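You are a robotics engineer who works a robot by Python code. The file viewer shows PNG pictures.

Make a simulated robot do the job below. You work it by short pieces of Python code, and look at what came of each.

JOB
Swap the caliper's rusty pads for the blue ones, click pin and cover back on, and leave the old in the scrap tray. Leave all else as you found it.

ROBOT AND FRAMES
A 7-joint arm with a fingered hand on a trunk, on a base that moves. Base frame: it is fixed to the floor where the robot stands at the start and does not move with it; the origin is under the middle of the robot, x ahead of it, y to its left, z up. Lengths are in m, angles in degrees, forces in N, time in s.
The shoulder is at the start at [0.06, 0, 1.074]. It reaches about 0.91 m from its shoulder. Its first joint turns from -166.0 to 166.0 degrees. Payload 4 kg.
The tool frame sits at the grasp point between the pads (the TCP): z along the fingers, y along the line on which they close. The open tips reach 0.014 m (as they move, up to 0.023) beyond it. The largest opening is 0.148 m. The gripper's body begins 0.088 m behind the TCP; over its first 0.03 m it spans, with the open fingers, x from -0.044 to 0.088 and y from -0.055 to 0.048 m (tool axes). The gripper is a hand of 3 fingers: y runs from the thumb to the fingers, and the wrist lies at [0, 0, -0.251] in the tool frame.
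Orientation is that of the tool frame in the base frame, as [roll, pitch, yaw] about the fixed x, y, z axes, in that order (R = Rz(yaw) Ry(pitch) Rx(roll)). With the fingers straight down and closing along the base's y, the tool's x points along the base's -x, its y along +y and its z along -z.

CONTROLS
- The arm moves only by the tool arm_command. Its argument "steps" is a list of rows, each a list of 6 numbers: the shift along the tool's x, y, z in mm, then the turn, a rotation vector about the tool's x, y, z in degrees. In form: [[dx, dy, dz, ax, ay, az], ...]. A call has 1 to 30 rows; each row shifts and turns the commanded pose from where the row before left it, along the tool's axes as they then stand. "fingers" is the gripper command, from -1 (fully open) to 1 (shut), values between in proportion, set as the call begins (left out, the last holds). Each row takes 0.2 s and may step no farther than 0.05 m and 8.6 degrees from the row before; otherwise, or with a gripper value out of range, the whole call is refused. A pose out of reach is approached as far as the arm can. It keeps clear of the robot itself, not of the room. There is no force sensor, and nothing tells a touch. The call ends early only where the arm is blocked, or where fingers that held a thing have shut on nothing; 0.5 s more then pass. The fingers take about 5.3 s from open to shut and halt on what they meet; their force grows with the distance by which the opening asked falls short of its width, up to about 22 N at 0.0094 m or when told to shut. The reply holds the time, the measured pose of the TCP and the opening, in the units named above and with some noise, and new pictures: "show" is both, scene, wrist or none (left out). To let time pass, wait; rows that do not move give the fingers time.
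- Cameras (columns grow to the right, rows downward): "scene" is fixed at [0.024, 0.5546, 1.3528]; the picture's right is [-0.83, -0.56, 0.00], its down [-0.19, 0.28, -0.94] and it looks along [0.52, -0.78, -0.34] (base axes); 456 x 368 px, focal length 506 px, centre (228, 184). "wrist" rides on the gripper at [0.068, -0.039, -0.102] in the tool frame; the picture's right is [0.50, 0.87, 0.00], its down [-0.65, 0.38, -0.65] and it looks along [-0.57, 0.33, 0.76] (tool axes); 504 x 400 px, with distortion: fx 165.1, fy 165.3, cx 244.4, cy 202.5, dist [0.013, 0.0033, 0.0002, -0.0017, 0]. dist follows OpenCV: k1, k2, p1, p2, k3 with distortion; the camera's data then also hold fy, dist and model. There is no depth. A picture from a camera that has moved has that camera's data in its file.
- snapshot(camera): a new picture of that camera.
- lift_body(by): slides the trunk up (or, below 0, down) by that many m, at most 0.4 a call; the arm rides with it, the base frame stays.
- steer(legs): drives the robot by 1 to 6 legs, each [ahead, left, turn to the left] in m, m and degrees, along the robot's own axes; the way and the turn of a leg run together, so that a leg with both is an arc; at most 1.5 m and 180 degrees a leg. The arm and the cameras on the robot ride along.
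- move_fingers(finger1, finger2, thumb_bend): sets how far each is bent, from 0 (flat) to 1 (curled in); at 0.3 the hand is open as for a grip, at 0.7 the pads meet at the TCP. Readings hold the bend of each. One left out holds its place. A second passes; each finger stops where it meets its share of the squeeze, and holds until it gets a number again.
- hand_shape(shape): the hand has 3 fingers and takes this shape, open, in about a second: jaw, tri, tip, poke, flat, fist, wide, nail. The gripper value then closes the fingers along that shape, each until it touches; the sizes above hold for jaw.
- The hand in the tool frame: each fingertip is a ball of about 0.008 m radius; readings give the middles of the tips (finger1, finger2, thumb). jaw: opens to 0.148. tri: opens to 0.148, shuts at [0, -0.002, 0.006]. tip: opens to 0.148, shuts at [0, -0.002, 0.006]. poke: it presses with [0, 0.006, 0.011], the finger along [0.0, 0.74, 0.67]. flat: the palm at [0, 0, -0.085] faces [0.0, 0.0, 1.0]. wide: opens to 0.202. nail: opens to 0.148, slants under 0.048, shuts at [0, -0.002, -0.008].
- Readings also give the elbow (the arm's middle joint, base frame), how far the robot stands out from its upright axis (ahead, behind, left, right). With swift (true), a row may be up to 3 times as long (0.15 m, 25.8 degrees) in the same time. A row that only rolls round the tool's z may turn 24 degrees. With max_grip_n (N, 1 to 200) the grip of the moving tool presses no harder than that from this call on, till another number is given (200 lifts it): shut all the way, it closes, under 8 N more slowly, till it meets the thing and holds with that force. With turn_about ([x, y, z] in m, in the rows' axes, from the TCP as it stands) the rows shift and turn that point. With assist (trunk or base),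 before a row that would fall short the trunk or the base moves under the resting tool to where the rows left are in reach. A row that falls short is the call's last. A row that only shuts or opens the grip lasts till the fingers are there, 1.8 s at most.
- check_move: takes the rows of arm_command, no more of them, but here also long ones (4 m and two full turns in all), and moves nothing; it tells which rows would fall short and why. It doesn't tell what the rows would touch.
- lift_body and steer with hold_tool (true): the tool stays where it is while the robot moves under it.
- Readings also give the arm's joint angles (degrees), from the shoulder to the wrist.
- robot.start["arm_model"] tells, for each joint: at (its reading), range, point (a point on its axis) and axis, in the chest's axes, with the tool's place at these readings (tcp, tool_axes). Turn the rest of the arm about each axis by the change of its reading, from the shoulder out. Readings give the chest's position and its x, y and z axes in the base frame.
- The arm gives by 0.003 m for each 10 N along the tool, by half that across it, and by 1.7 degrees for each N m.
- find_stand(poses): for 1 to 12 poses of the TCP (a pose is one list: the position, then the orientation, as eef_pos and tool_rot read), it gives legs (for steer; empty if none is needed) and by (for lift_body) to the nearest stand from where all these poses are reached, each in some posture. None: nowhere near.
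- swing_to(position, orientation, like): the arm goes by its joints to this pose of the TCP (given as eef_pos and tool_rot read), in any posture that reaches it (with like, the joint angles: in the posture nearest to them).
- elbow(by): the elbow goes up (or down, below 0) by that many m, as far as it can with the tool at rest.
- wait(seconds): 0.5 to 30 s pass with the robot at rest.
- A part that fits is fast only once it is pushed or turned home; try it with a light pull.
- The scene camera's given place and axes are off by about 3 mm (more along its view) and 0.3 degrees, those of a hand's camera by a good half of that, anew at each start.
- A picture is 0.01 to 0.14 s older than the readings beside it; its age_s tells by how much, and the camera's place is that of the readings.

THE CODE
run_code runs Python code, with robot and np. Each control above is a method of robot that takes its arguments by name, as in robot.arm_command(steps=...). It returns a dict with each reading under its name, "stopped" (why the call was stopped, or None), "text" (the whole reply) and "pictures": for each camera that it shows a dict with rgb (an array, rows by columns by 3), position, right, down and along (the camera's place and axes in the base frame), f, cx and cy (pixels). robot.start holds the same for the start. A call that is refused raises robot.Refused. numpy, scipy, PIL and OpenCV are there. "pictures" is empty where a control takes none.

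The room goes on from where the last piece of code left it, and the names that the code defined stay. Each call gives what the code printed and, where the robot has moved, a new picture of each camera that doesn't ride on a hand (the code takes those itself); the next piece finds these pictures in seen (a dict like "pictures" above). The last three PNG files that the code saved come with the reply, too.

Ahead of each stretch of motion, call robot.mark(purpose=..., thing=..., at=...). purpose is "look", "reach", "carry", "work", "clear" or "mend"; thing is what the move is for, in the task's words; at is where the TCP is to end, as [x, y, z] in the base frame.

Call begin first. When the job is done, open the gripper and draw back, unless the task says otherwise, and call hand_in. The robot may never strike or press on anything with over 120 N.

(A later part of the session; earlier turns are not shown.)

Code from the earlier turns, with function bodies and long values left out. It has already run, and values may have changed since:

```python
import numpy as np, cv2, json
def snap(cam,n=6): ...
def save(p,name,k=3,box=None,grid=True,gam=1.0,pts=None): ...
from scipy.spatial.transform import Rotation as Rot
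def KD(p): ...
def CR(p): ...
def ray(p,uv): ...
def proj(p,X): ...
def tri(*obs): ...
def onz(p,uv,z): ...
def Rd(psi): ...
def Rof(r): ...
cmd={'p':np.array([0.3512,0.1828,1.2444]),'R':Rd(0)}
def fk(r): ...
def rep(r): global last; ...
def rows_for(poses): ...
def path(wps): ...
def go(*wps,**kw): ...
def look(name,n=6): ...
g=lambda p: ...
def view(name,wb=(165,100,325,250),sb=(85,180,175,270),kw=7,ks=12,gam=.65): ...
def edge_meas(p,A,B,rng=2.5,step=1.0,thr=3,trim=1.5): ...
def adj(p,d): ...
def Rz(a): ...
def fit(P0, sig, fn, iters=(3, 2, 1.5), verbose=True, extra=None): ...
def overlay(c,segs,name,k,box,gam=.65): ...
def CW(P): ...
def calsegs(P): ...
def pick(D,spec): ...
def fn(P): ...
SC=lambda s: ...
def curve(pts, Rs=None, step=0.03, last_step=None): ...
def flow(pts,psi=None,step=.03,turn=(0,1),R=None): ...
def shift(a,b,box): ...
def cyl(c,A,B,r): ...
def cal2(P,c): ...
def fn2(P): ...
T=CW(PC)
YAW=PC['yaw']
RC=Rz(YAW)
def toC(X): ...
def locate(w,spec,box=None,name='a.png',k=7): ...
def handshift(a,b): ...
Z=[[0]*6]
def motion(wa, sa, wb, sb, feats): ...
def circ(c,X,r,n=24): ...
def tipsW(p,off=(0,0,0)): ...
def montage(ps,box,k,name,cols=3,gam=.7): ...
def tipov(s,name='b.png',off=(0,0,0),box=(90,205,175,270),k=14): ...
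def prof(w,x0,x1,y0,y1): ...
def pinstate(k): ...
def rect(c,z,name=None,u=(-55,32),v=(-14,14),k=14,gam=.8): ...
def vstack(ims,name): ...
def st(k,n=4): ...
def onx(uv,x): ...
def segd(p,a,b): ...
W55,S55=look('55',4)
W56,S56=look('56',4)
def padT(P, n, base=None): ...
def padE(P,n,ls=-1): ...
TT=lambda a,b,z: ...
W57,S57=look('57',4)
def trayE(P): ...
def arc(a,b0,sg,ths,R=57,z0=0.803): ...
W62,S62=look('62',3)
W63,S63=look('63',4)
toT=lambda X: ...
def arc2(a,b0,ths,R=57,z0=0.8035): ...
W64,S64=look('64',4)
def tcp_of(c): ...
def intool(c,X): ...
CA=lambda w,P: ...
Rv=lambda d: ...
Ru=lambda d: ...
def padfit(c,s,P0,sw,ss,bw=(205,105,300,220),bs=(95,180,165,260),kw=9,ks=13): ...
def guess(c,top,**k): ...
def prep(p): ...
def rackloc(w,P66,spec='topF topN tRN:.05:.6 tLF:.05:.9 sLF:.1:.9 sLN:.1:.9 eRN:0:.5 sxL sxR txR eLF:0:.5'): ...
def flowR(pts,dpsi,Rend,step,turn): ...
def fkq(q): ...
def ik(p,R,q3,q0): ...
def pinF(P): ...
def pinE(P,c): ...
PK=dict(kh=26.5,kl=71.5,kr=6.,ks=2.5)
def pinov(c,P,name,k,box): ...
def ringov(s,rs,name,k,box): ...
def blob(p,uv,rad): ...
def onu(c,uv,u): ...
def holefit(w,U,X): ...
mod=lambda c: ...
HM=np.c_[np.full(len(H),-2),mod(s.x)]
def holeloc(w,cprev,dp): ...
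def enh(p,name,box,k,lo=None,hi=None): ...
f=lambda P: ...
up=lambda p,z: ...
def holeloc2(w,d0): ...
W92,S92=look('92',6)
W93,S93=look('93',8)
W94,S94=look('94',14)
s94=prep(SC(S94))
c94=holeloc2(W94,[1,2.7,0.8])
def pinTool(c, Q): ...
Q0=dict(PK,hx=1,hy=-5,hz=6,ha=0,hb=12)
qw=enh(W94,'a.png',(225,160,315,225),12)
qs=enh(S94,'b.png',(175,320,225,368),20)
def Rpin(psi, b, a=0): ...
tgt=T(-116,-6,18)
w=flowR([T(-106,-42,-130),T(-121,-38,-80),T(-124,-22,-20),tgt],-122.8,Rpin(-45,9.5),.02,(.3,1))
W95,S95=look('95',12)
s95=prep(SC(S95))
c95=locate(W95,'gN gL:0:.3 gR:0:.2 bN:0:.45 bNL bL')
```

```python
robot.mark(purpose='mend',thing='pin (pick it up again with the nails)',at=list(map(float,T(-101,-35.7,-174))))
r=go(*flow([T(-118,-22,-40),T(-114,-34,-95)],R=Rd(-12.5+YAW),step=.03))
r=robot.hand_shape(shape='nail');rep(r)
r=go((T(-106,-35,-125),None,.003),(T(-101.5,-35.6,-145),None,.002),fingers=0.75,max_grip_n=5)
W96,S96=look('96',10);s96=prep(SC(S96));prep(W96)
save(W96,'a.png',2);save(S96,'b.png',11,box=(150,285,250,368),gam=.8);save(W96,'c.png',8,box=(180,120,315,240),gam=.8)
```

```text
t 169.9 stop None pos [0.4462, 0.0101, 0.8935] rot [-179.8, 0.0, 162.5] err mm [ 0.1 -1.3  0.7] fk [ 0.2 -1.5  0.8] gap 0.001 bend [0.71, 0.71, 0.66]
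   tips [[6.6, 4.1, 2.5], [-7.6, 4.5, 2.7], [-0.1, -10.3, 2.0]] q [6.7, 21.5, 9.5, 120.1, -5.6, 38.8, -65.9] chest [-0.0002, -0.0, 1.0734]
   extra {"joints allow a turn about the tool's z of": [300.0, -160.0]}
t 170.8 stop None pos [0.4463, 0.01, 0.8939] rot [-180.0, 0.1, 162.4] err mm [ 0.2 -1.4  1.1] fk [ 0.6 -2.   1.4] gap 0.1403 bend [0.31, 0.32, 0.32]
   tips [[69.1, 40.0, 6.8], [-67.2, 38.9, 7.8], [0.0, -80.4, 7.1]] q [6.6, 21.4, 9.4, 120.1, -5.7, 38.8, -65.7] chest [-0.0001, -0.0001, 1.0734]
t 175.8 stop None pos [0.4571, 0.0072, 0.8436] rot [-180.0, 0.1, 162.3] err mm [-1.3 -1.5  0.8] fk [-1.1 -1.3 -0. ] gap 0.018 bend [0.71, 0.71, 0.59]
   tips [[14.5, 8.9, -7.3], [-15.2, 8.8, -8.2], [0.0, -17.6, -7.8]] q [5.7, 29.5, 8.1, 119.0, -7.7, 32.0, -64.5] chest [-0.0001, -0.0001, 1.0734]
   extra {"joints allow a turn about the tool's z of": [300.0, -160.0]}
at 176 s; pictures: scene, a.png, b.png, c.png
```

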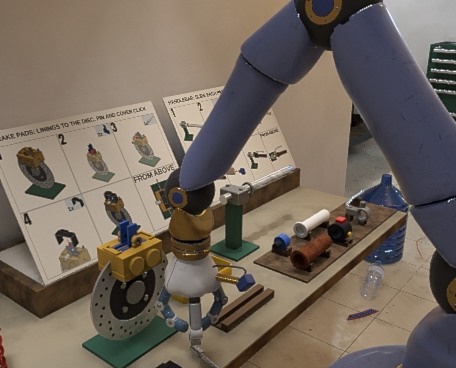

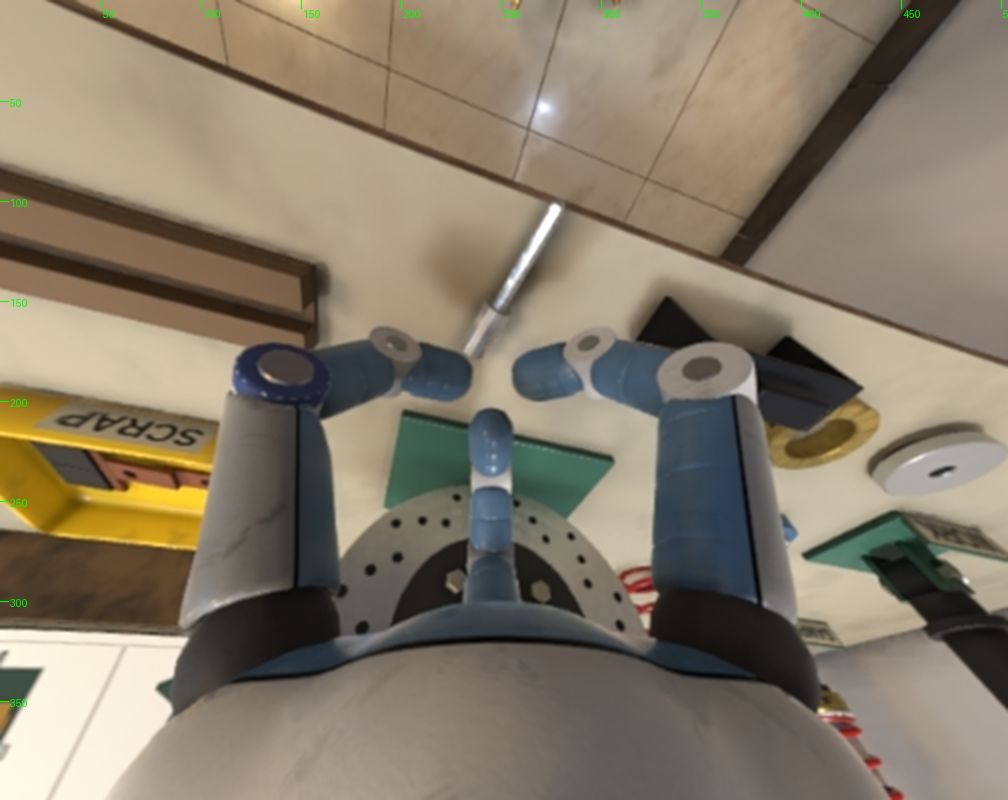

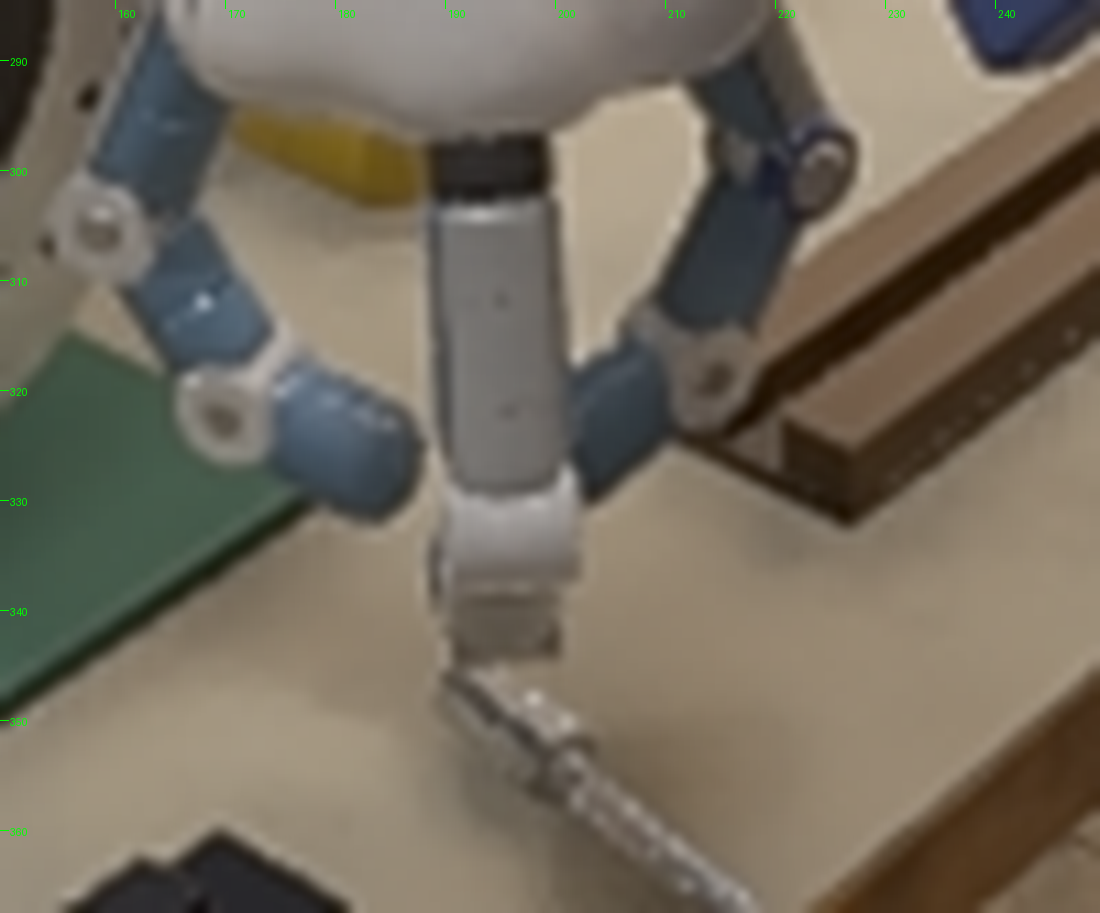

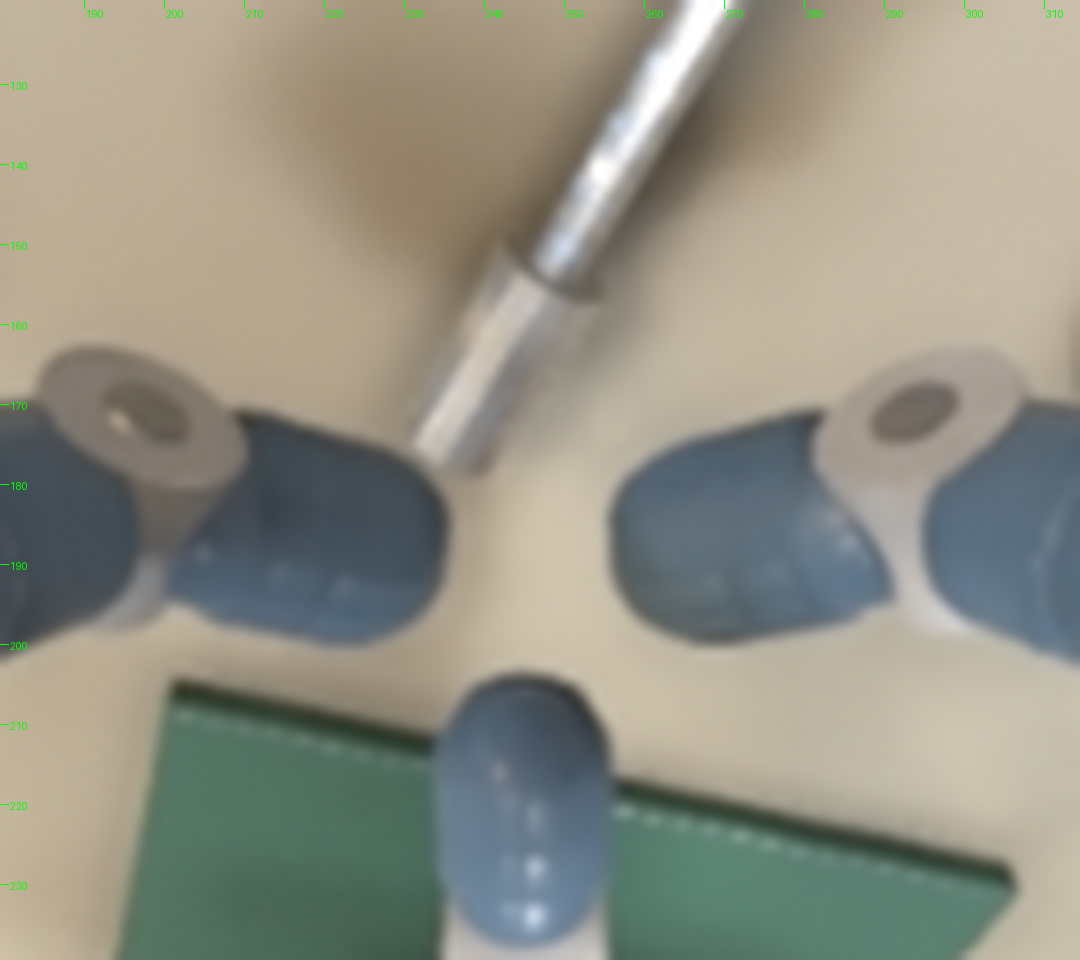

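```python
HALL=np.array([[-2,-0.03+(61.82+6.88*((a//10)%3*2%3))*np.cos(np.radians(a)-.0059),-87.22+(61.82+6.88*((a//10)%3*2%3))*np.sin(np.radians(a)-.0059)] for a in range(0,360,10)])
print(np.min(np.linalg.norm(HM[:,None]-HALL[None],axis=2),1).max())
def holeloc3(w,ok,d0=(0,1,0),name=None):
    g0=adj(w,np.r_[d0,0,0,0]);X=[];U=[]
    for h in HALL:
        uv=proj(g0,T(*h))[0];dist=(T(*h)-g0['position'])@g0['along']
        if dist>.05 and ok(uv):
            b=blob(w,uv,int(np.clip(round(.8/dist),4,11)))
            if b is not None and np.linalg.norm(b-uv)<4:X.append(T(*h));U.append(b)
    c=holefit(w,np.array(U),np.array(X));e=np.linalg.norm(proj(c,X)-U,axis=1);print(len(X),e.round(1))
    if e.max()>.8: m=e<max(.8,np.median(e)*2);c=holefit(w,np.array(U)[m],np.array(X)[m])
    return c
okA=lambda uv:(175<uv[0]<230 or 260<uv[0]<322) and 200<uv[1]<296
c96=holeloc3(W96,okA)
P0=dict(PK,ku=-89.2,kv=-43.2,kz=-180.5,kyaw=167.4,kp=0)
for nm,a,b in(('neck',(248.3,153.5),(200.5,354.3)),):
    X,e=tri((c96,a),(s95,b));print(nm,toC(X).round(1),intool(c96,X),e)
for a in((235.5,175.5),(248.3,153.5),(279,101.5)):
    X=onz(c96,a,0.8073);print(toC(X).round(1),intool(c96,X))
pinov(c96,P0,'a.png',10,(215,90,300,190));pinov(s95,P0,'b.png',16,(180,335,230,368))
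```

```text
0.007508521557234887
[ 0.85  0.07  0.04 -0.03 -0.    0.01] rms 0.15 tcp [-100.61  -36.22 -143.96]
11 [0.3 0.2 0.3 0.1 0.1 0.2 0.1 0.2 0.2 0.3 0.3]
neck [-116.5  -37.4 -180.3] [15.27 -4.56 36.3 ] [array([ 0., -0.]), array([-0.1, -0. ])]
[ -91.2  -42.2 -180.5] [-10.47  -3.71  36.61]
[-116.4  -37.4 -180.5] [15.14 -4.47 36.59]
[-160.6  -28.5 -180.5] [60.26 -5.45 36.55]
at 176 s; pictures: a.png, b.png
```

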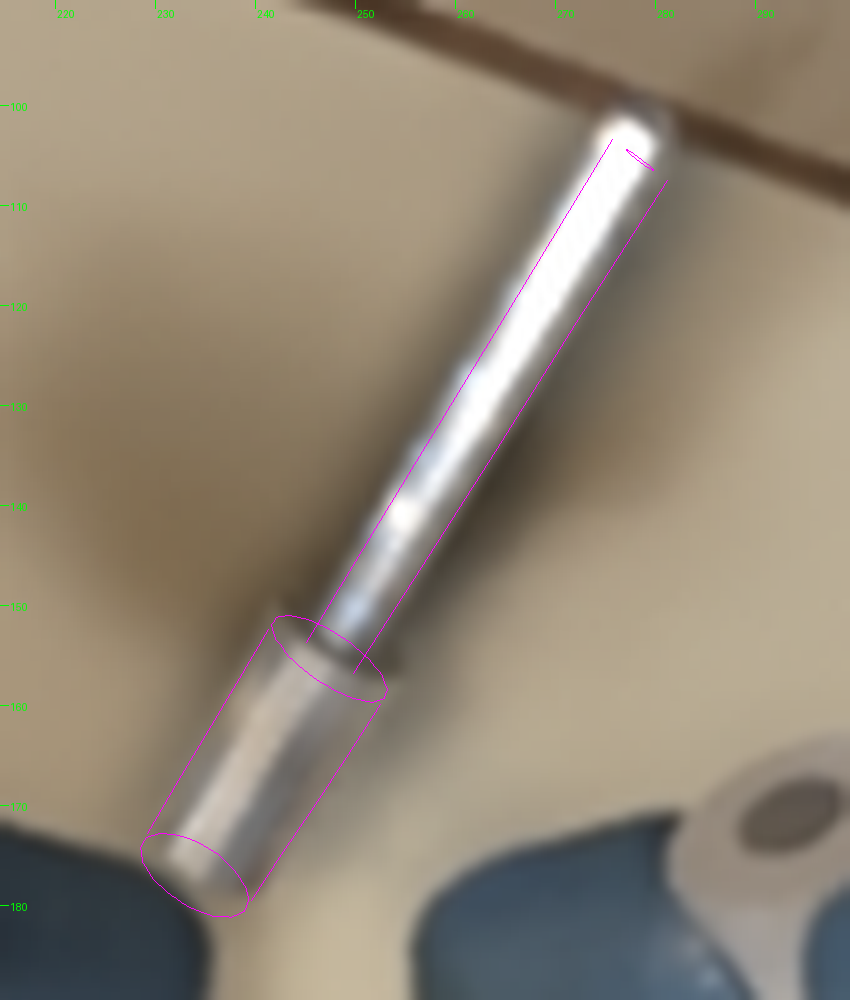

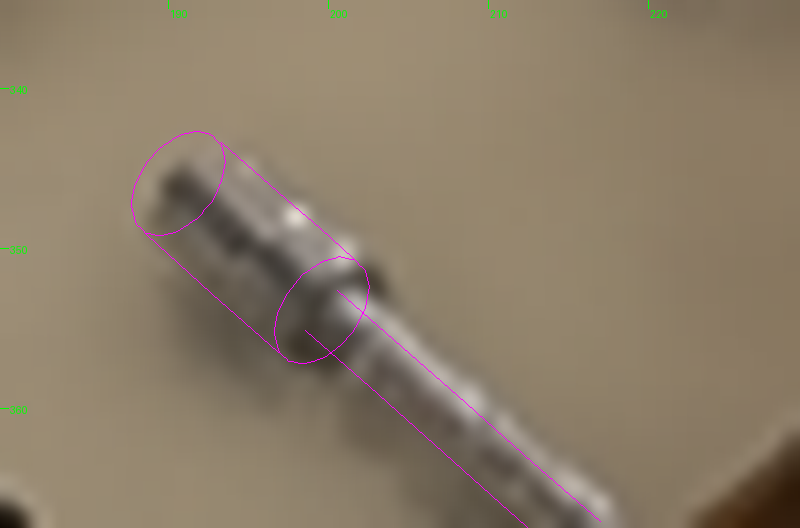

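```python
p,R=tcp_of(c96);sg=[]
for t in([15.2,8.8,-7.8],[-15.2,8.8,-7.8],[0,-17.6,-7.8]): sg+=circ(c96,p+R@np.array(t)*1e-3,.008)
overlay(c96,sg,'c.png',10,(200,160,295,235))
Rn=Rz(1.3)@cmd['R'];p1=cmd['p']+cmd['R']@np.array([.0013,0,0])
r=go((up(p1,-160),Rn,.008),(up(p1,-178.5),None,.006),fingers=0.62)
W97,S97=look('97',8);s97=prep(SC(S97));prep(W97)
c97=holeloc3(W97,okA)
P0=dict(PK,ku=-91.1,kv=-42.5,kz=-180.4,kyaw=168.6,kp=0)
print(intool(c97,pinF(P0)(0)),intool(c97,pinF(P0)(13)),intool(c97,pinF(P0)(70.7)))
pinov(c97,P0,'a.png',7,(190,90,320,235));tipov(S97,box=(160,300,240,368))
```

```text
t 177.4 stop None pos [0.4579, 0.0091, 0.8096] rot [-179.9, 0.0, 163.7] err mm [0.8 0.  0.3] fk [-0.3 -0.2 -0.2] gap 0.0268 bend [0.68, 0.68, 0.56]
   tips [[19.5, 10.4, -7.3], [-18.9, 11.0, -8.1], [0.1, -22.1, -7.8]] q [4.8, 34.3, 7.3, 119.1, -9.2, 27.2, -64.2] chest [-0.0001, -0.0002, 1.0734]
   extra {"joints allow a turn about the tool's z of": [300.0, -150.0]}
[ 1.04  0.6   0.59 -0.   -0.02  0.01] rms 0.23 tcp [-102.3   -34.76 -176.56]
5 [0.4 0.2 0.1 0.3 0.5]
[-12.49  -5.42   3.85] [ 0.51 -5.36  3.85] [58.21 -5.11  3.86]
at 177 s; pictures: scene, c.png, a.png, b.png
```

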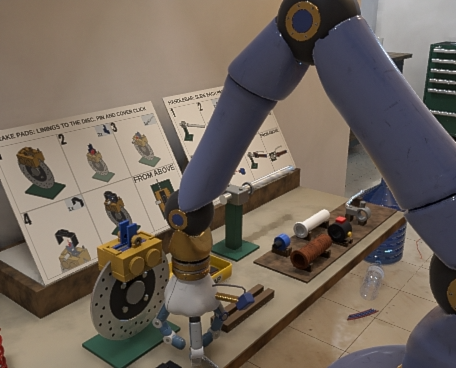

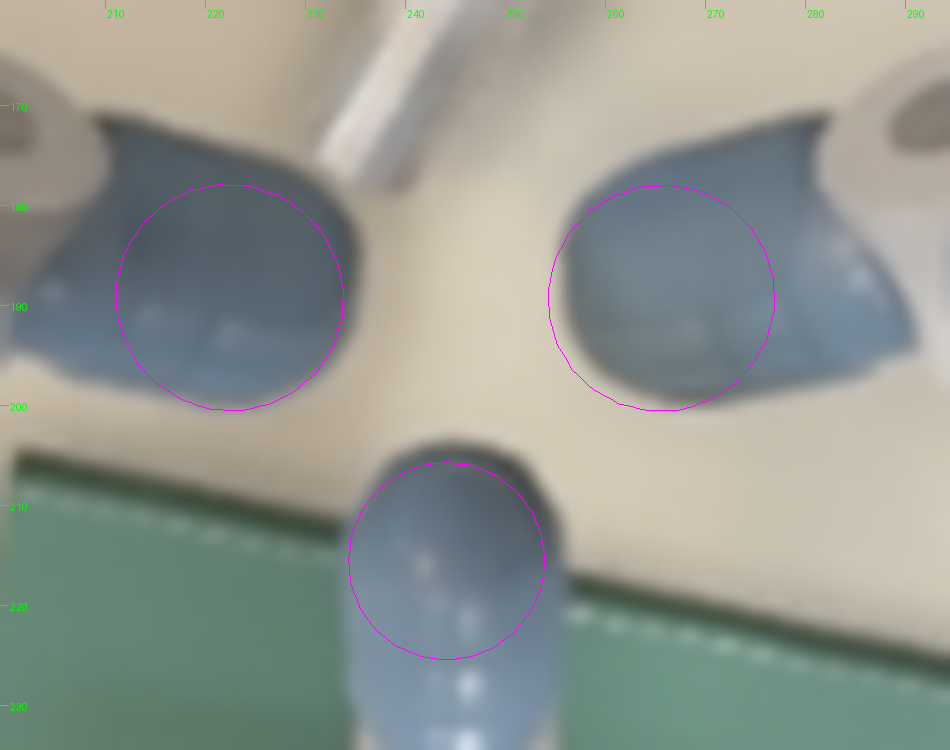

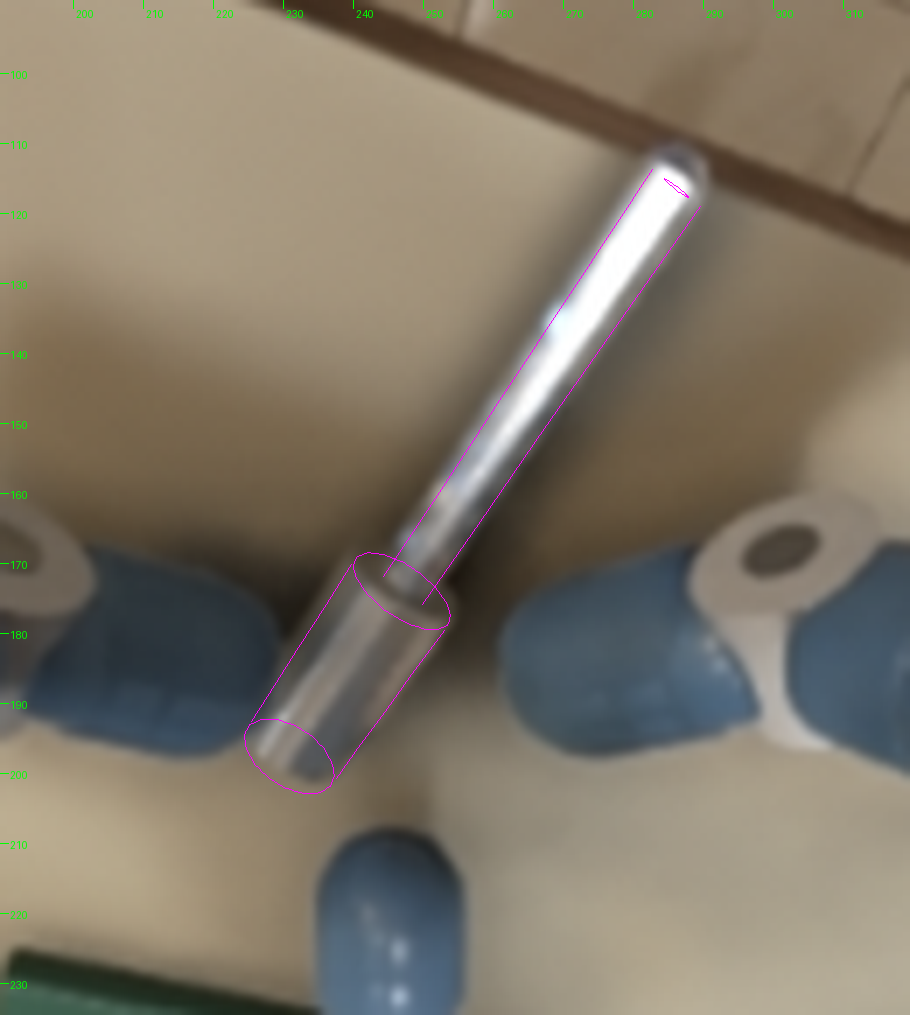

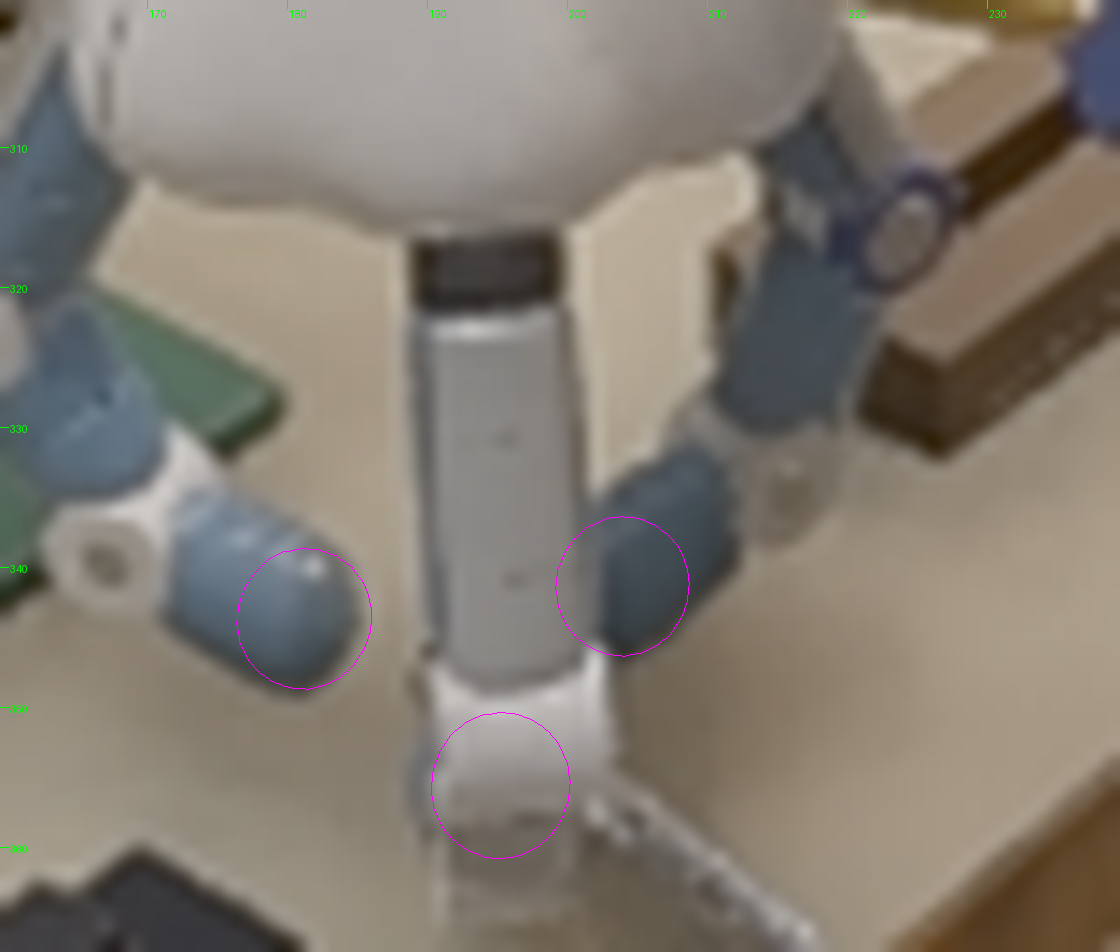

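```python
PK.update(kl=72.5)
p1=cmd['p']+cmd['R']@np.array([-.0003,-.001,0])
r=go((up(p1,-181),None,.003),(up(p1,-187.4),None,.0025))
W98,S98=look('98',8);s98=prep(SC(S98));prep(W98)
okA=lambda uv:(175<uv[0]<230 or 260<uv[0]<322) and 200<uv[1]<303
c98=holeloc3(W98,okA)
print(intool(c98,pinF(P0)(0)),intool(c98,pinF(P0)(13)),intool(c98,pinF(P0)(70.7)))
for b in((183,162,200,177),(293,162,310,177),(235,214,256,245)): print(shift(W97,W98,b))
print(shift(S97,S98,(175,260,215,300)))
pinov(c98,P0,'a.png',7,(180,90,320,235));tipov(S98,box=(160,300,240,368))
```

```text
t 178.4 stop None pos [0.4577, 0.0086, 0.8029] rot [-179.9, -0.1, 163.7] err mm [0.6 0.6 2.5] fk [-0.1 -0.2  1.2] gap 0.0268 bend [0.68, 0.68, 0.56]
   tips [[19.5, 10.4, -7.3], [-18.9, 11.0, -8.1], [0.1, -22.1, -7.8]] q [4.8, 35.4, 7.1, 119.0, -9.5, 26.2, -64.2] chest [0.0, -0.0001, 1.0734]
   extra {"joints allow a turn about the tool's z of": [300.0, -150.0]}
[ 0.86  0.07  1.97  0.01 -0.04 -0.  ] rms 0.21 tcp [-101.51  -35.87 -184.59]
2 [0.4 0.1]
[-11.5   -4.47  -4.2 ] [ 1.5  -4.45 -4.18] [59.21 -4.32 -4.07]
(array([-0.1617,  0.0745], dtype=float32), 0.977)
(array([0.0503, 0.0483], dtype=float32), 0.996)
(array([0.0881, 0.0519], dtype=float32), 0.985)
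(array([0.6344, 3.8624], dtype=float32), 0.955)
at 178 s; pictures: scene, a.png, b.png
```

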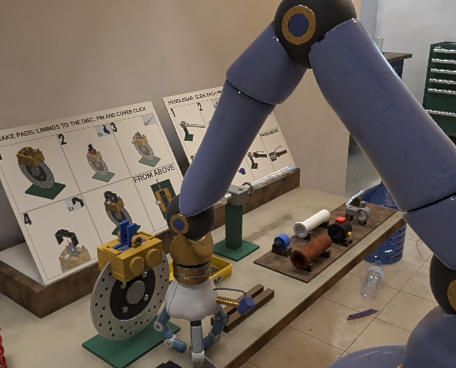

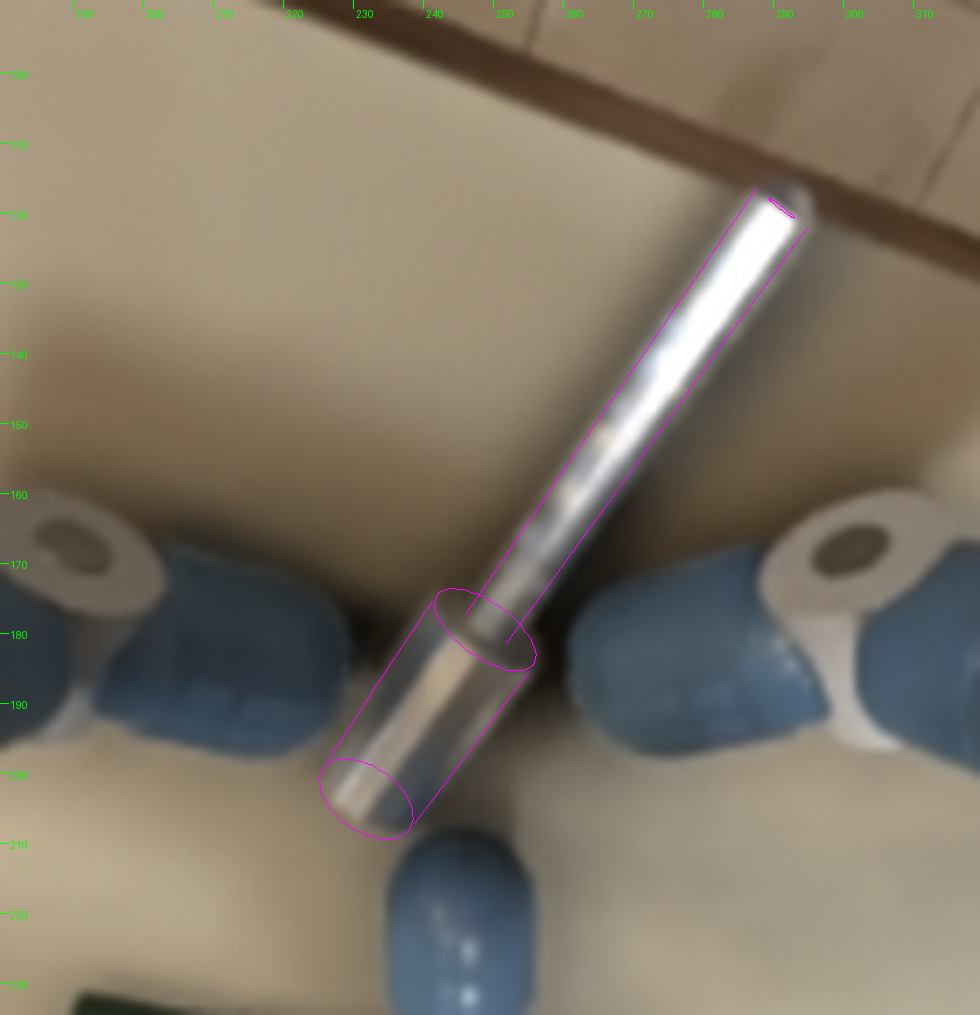

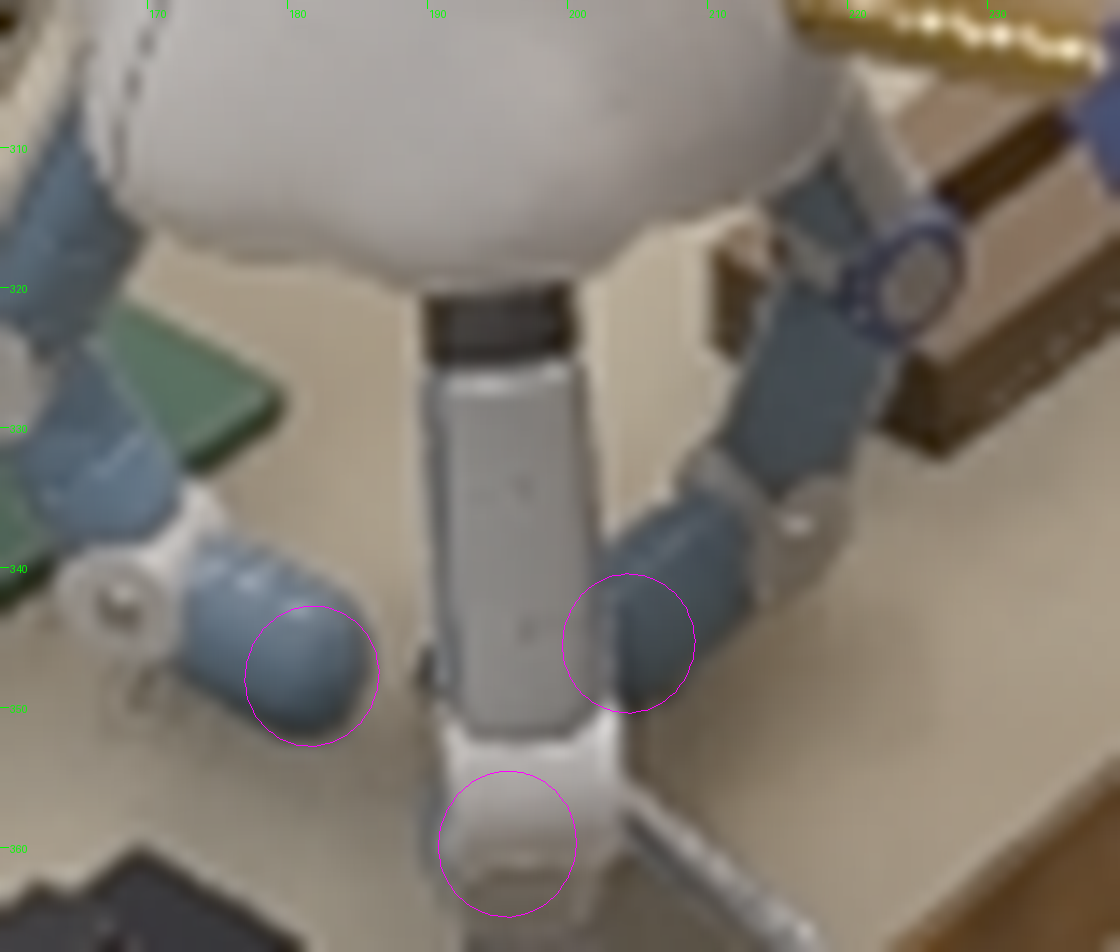

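```python
r=go((up(cmd['p'],-189.4),None,.0025))
W99,S99=look('99',8);s99=prep(SC(S99));prep(W99)
for b in((183,162,200,177),(293,162,310,177),(235,214,256,245)): print(shift(W97,W99,b))
print('scene',shift(S98,S99,(175,264,215,304)))
save(W99,'a.png',2)
```

```text
t 179.0 stop None pos [0.4569, 0.0075, 0.7993] rot [-179.9, 0.0, 163.7] err mm [-0.2 -0.5  0.9] fk [ 0.1 -0.9  0.8] gap 0.027 bend [0.68, 0.68, 0.56]
   tips [[19.5, 10.4, -7.3], [-18.9, 11.0, -8.1], [0.1, -22.1, -7.8]] q [4.8, 35.8, 7.0, 118.9, -9.6, 25.9, -64.2] chest [-0.0002, -0.0002, 1.0734]
   extra {"joints allow a turn about the tool's z of": [300.0, -150.0]}
(array([-0.2482,  0.1067], dtype=float32), 0.95)
(array([0.0414, 0.0033], dtype=float32), 0.995)
(array([0.0528, 0.0686], dtype=float32), 0.98)
scene (array([-0.2777,  1.2034], dtype=float32), 0.972)
at 179 s; pictures: scene, a.png
```

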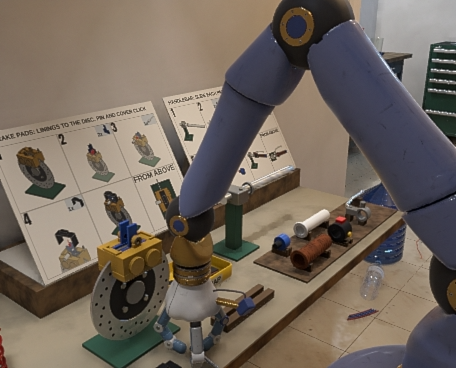

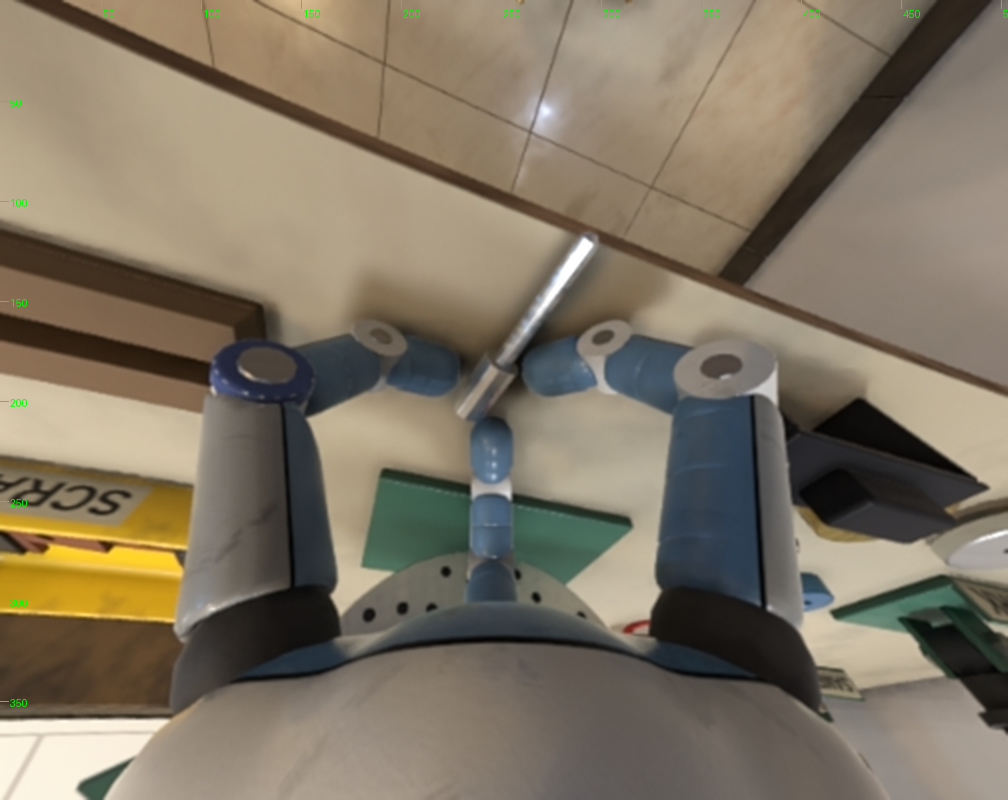

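```python
def featsOf(c,L): return [((u-n,v-n,u+n,v+n),onz(c,(u,v),z)) for u,v,n,z in L]
def rel(ca,wa,sa,wb,sb,L): 
    return motion(dict(ca,rgb=wa['rgb']),sa,wb,sb,featsOf(ca,L))
d1=rel(c98,W98,S98,W97,S97,[(133,150,9,.817),(193,236,9,.806),(312,260,8,.807),(290,120,9,.807),(430,204,8,.801)])
d2=rel(c98,W98,S98,W99,S99,[(133,150,9,.817),(193,236,9,.806),(312,260,8,.807),(290,120,9,.807),(430,204,8,.801)])
okB=lambda uv:(175<uv[0]<228 or 262<uv[0]<285) and 200<uv[1]<309
c99=holeloc3(W99,okB)
print(intool(c99,pinF(P0)(0)),intool(c99,pinF(P0)(13)),intool(c99,pinF(P0)(70.7)))
pinov(c99,P0,'a.png',7,(180,90,320,235));montage([S97,S98,S99],(160,325,220,368),8,'b.png',cols=2)
```

```text
scene shift (array([-1.092 , -3.8583]), 0.956) commanded [-0.53 -4.61]
(array([ 2.88  , -5.9102], dtype=float32), 0.999)
(array([ 0.3657, -6.2755], dtype=float32), 0.996)
(array([-3.0006, -6.1827], dtype=float32), 0.997)
(array([-4.7765, -5.0073], dtype=float32), 0.994)
(array([-8.5873, -6.398 ], dtype=float32), 0.999)
moved [0.21 1.58 6.98] cmd [-0.1   1.04  8.9 ]
scene shift (array([-0.2187,  0.9604]), 0.968) commanded [0.03 1.1 ]
(array([-1.8876,  0.9415], dtype=float32), 0.998)
(array([-0.0685,  2.2792], dtype=float32), 0.998)
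(array([1.8029, 2.0663], dtype=float32), 0.997)
(array([2.9064, 0.3653], dtype=float32), 0.991)
(array([5.0345, 1.6723], dtype=float32), 0.999)
moved [ 0.94 -0.58 -3.06] cmd [ 0.  0. -2.]
[ 0.89  0.37  1.57 -0.01 -0.03  0.  ] rms 0.36 tcp [-101.32  -36.69 -187.21]
4 [0.2 0.8 0.  0.5]
[ 0.86  0.27  1.35 -0.   -0.03  0.  ] rms 0.21 tcp [-101.35  -36.79 -187.43]
[-11.15  -3.62  -7.04] [ 1.85 -3.58 -7.02] [59.55 -3.37 -6.96]
at 179 s; pictures: a.png, b.png
```

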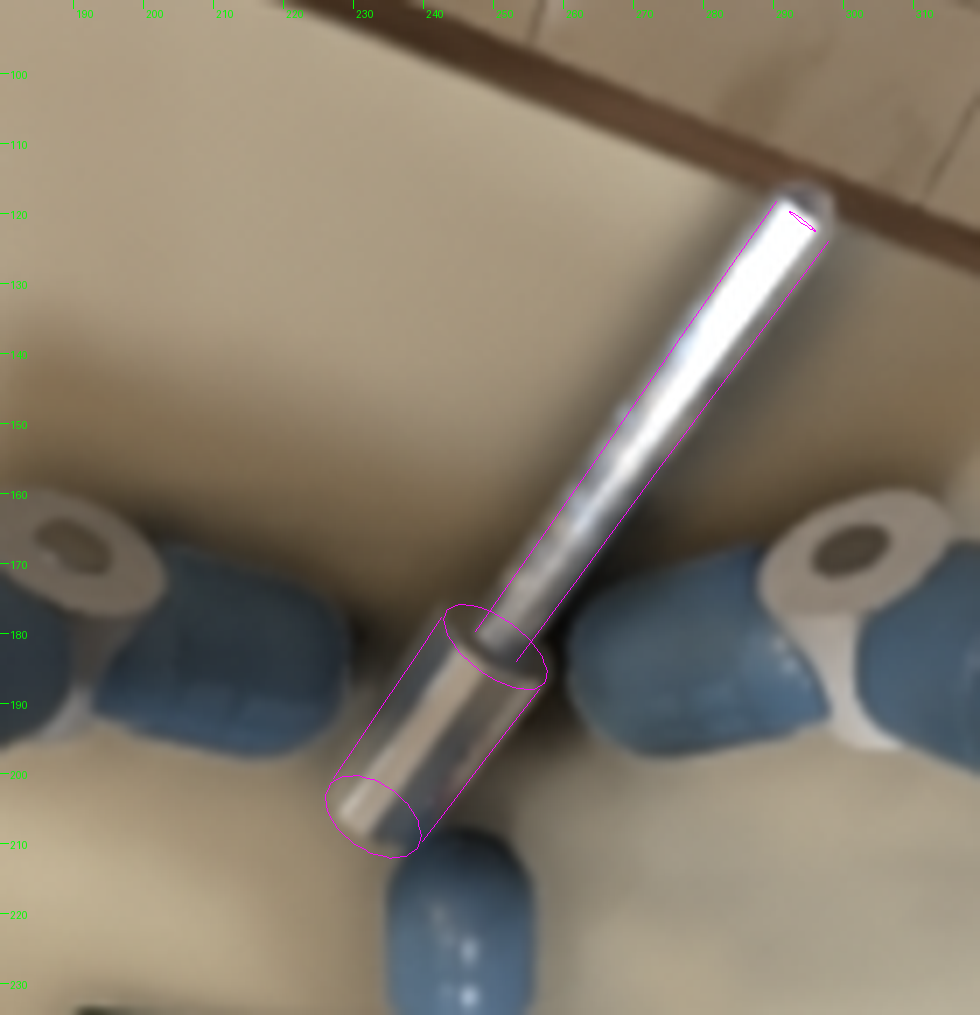

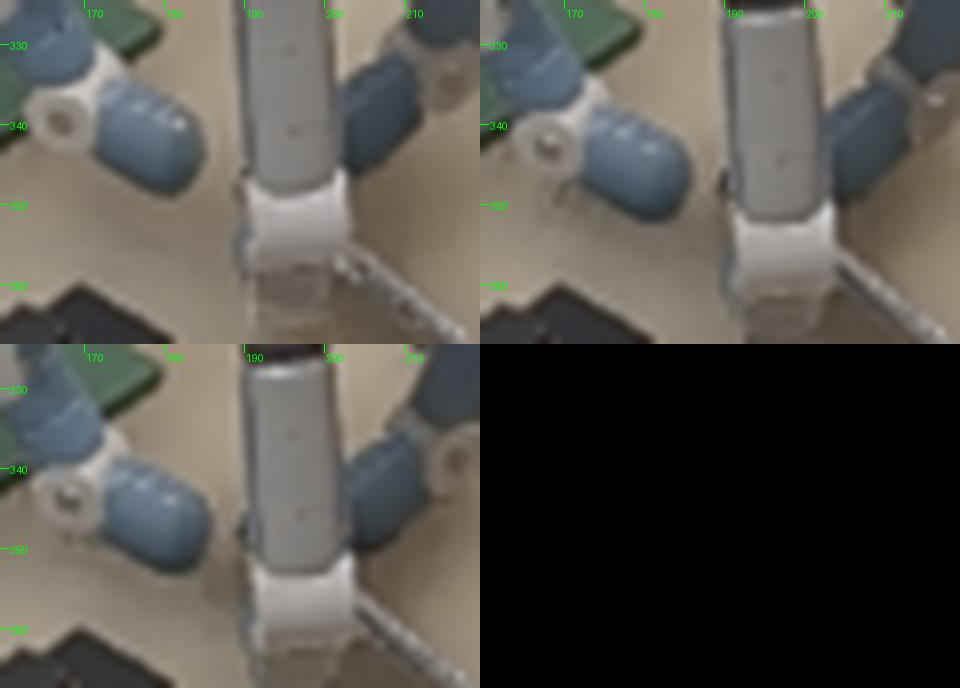

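```python
r=go((up(cmd['p'],-190.4)+cmd['R']@np.array([.0003,.0003,0]),None,.0025))
W100,S100=look('100',8);s100=prep(SC(S100));prep(W100)
for b in((183,162,200,177),(293,162,310,177),(235,214,256,245)): print(shift(W99,W100,b))
d3=rel(c99,W99,S99,W100,S100,[(131,151,9,.817),(193,238,9,.806),(314,262,8,.807),(293,120,9,.807),(435,206,8,.801)])
montage([W99,W100],(180,140,320,250),4,'a.png',cols=2)
```

```text
t 179.3 stop None pos [0.4568, 0.0076, 0.7991] rot [-179.9, 0.0, 163.7] err mm [-0.1 -0.8  1.7] fk [ 0.1 -0.5  1.2] gap 0.0271 bend [0.68, 0.68, 0.56]
   tips [[19.5, 10.4, -7.3], [-18.9, 11.0, -8.1], [0.1, -22.1, -7.8]] q [4.7, 35.9, 7.0, 118.9, -9.6, 25.8, -64.1] chest [-0.0003, -0.0002, 1.0734]
   extra {"joints allow a turn about the tool's z of": [300.0, -150.0]}
(array([-0.1137, -0.0517], dtype=float32), 0.998)
(array([-0.134,  0.114], dtype=float32), 0.999)
(array([-0.0253,  0.0186], dtype=float32), 1.0)
scene shift (array([-0.0287,  0.2586]), 0.978) commanded [-0.03  0.69]
(array([-0.3865,  0.3038], dtype=float32), 0.999)
(array([-0.373,  0.112], dtype=float32), 0.999)
(array([-0.3621,  0.2252], dtype=float32), 0.999)
(array([-0.6123,  0.2938], dtype=float32), 0.994)
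(array([-0.4229,  0.3451], dtype=float32), 0.999)
moved [-0.24  0.23 -0.08] cmd [-0.24  0.35 -1.  ]
at 179 s; pictures: scene, a.png
```

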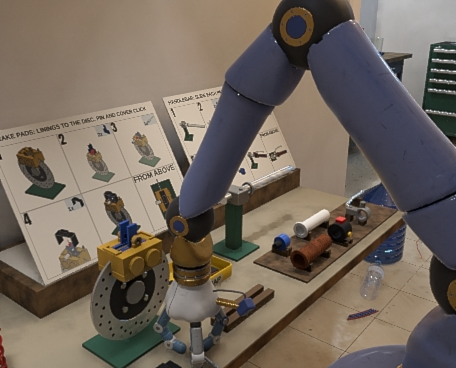

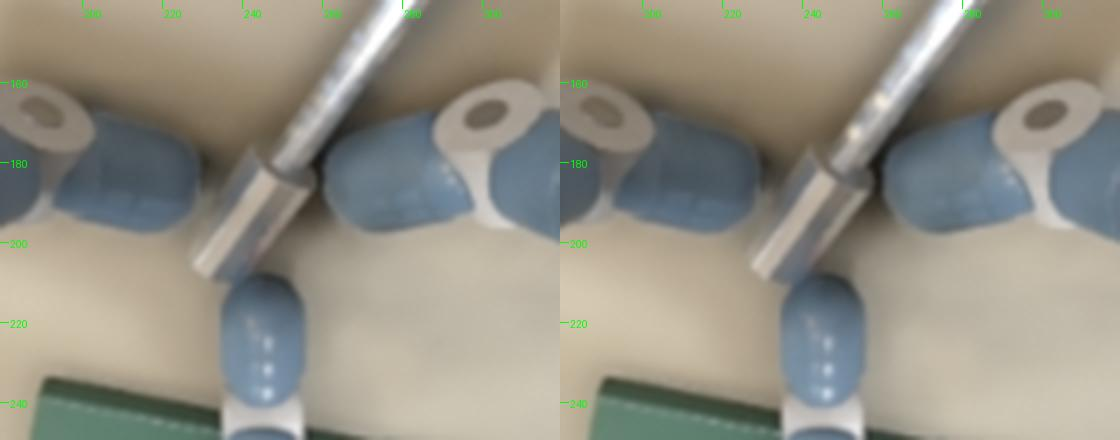

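```python
r=robot.arm_command(steps=Z,fingers=1,max_grip_n=5);rep(r)
W101,S101=look('101',8);s101=prep(SC(S101));prep(W101)
d3=rel(c99,W99,S99,W101,S101,[(131,151,9,.817),(193,238,9,.806),(314,262,8,.807),(435,206,8,.801)])
montage([W100,W101],(190,105,320,250),4,'a.png',cols=2);save(W101,'b.png',10,box=(200,150,300,240),gam=.8)
montage([S100,S101],(160,325,230,368),8,'c.png',cols=2)
```

```text
t 180.6 stop None pos [0.4575, 0.0078, 0.7992] rot [-179.9, 0.0, 163.7] err mm [ 0.6 -0.6  1.8] fk [ 0.2 -1.2  0.4] gap 0.0183 bend [0.72, 0.72, 0.58]
   tips [[13.2, 8.0, -9.6], [-12.8, 8.4, -8.8], [0.4, -16.4, -9.1]] q [4.7, 36.0, 6.9, 118.9, -9.6, 25.7, -64.1] chest [-0.0002, -0.0002, 1.0734]
   extra {"joints allow a turn about the tool's z of": [300.0, -150.0]}
scene shift (array([-0.1154,  0.6916]), 0.977) commanded [-0.03  0.69]
(array([-1.0206,  1.0333], dtype=float32), 0.998)
(array([-0.6621,  0.8993], dtype=float32), 0.998)
(array([0.0034, 1.1262], dtype=float32), 0.999)
(array([0.8066, 1.1647], dtype=float32), 1.0)
moved [-0.21  0.11 -1.06] cmd [-0.24  0.35 -1.  ]
at 181 s; pictures: scene, a.png, b.png, c.png
```

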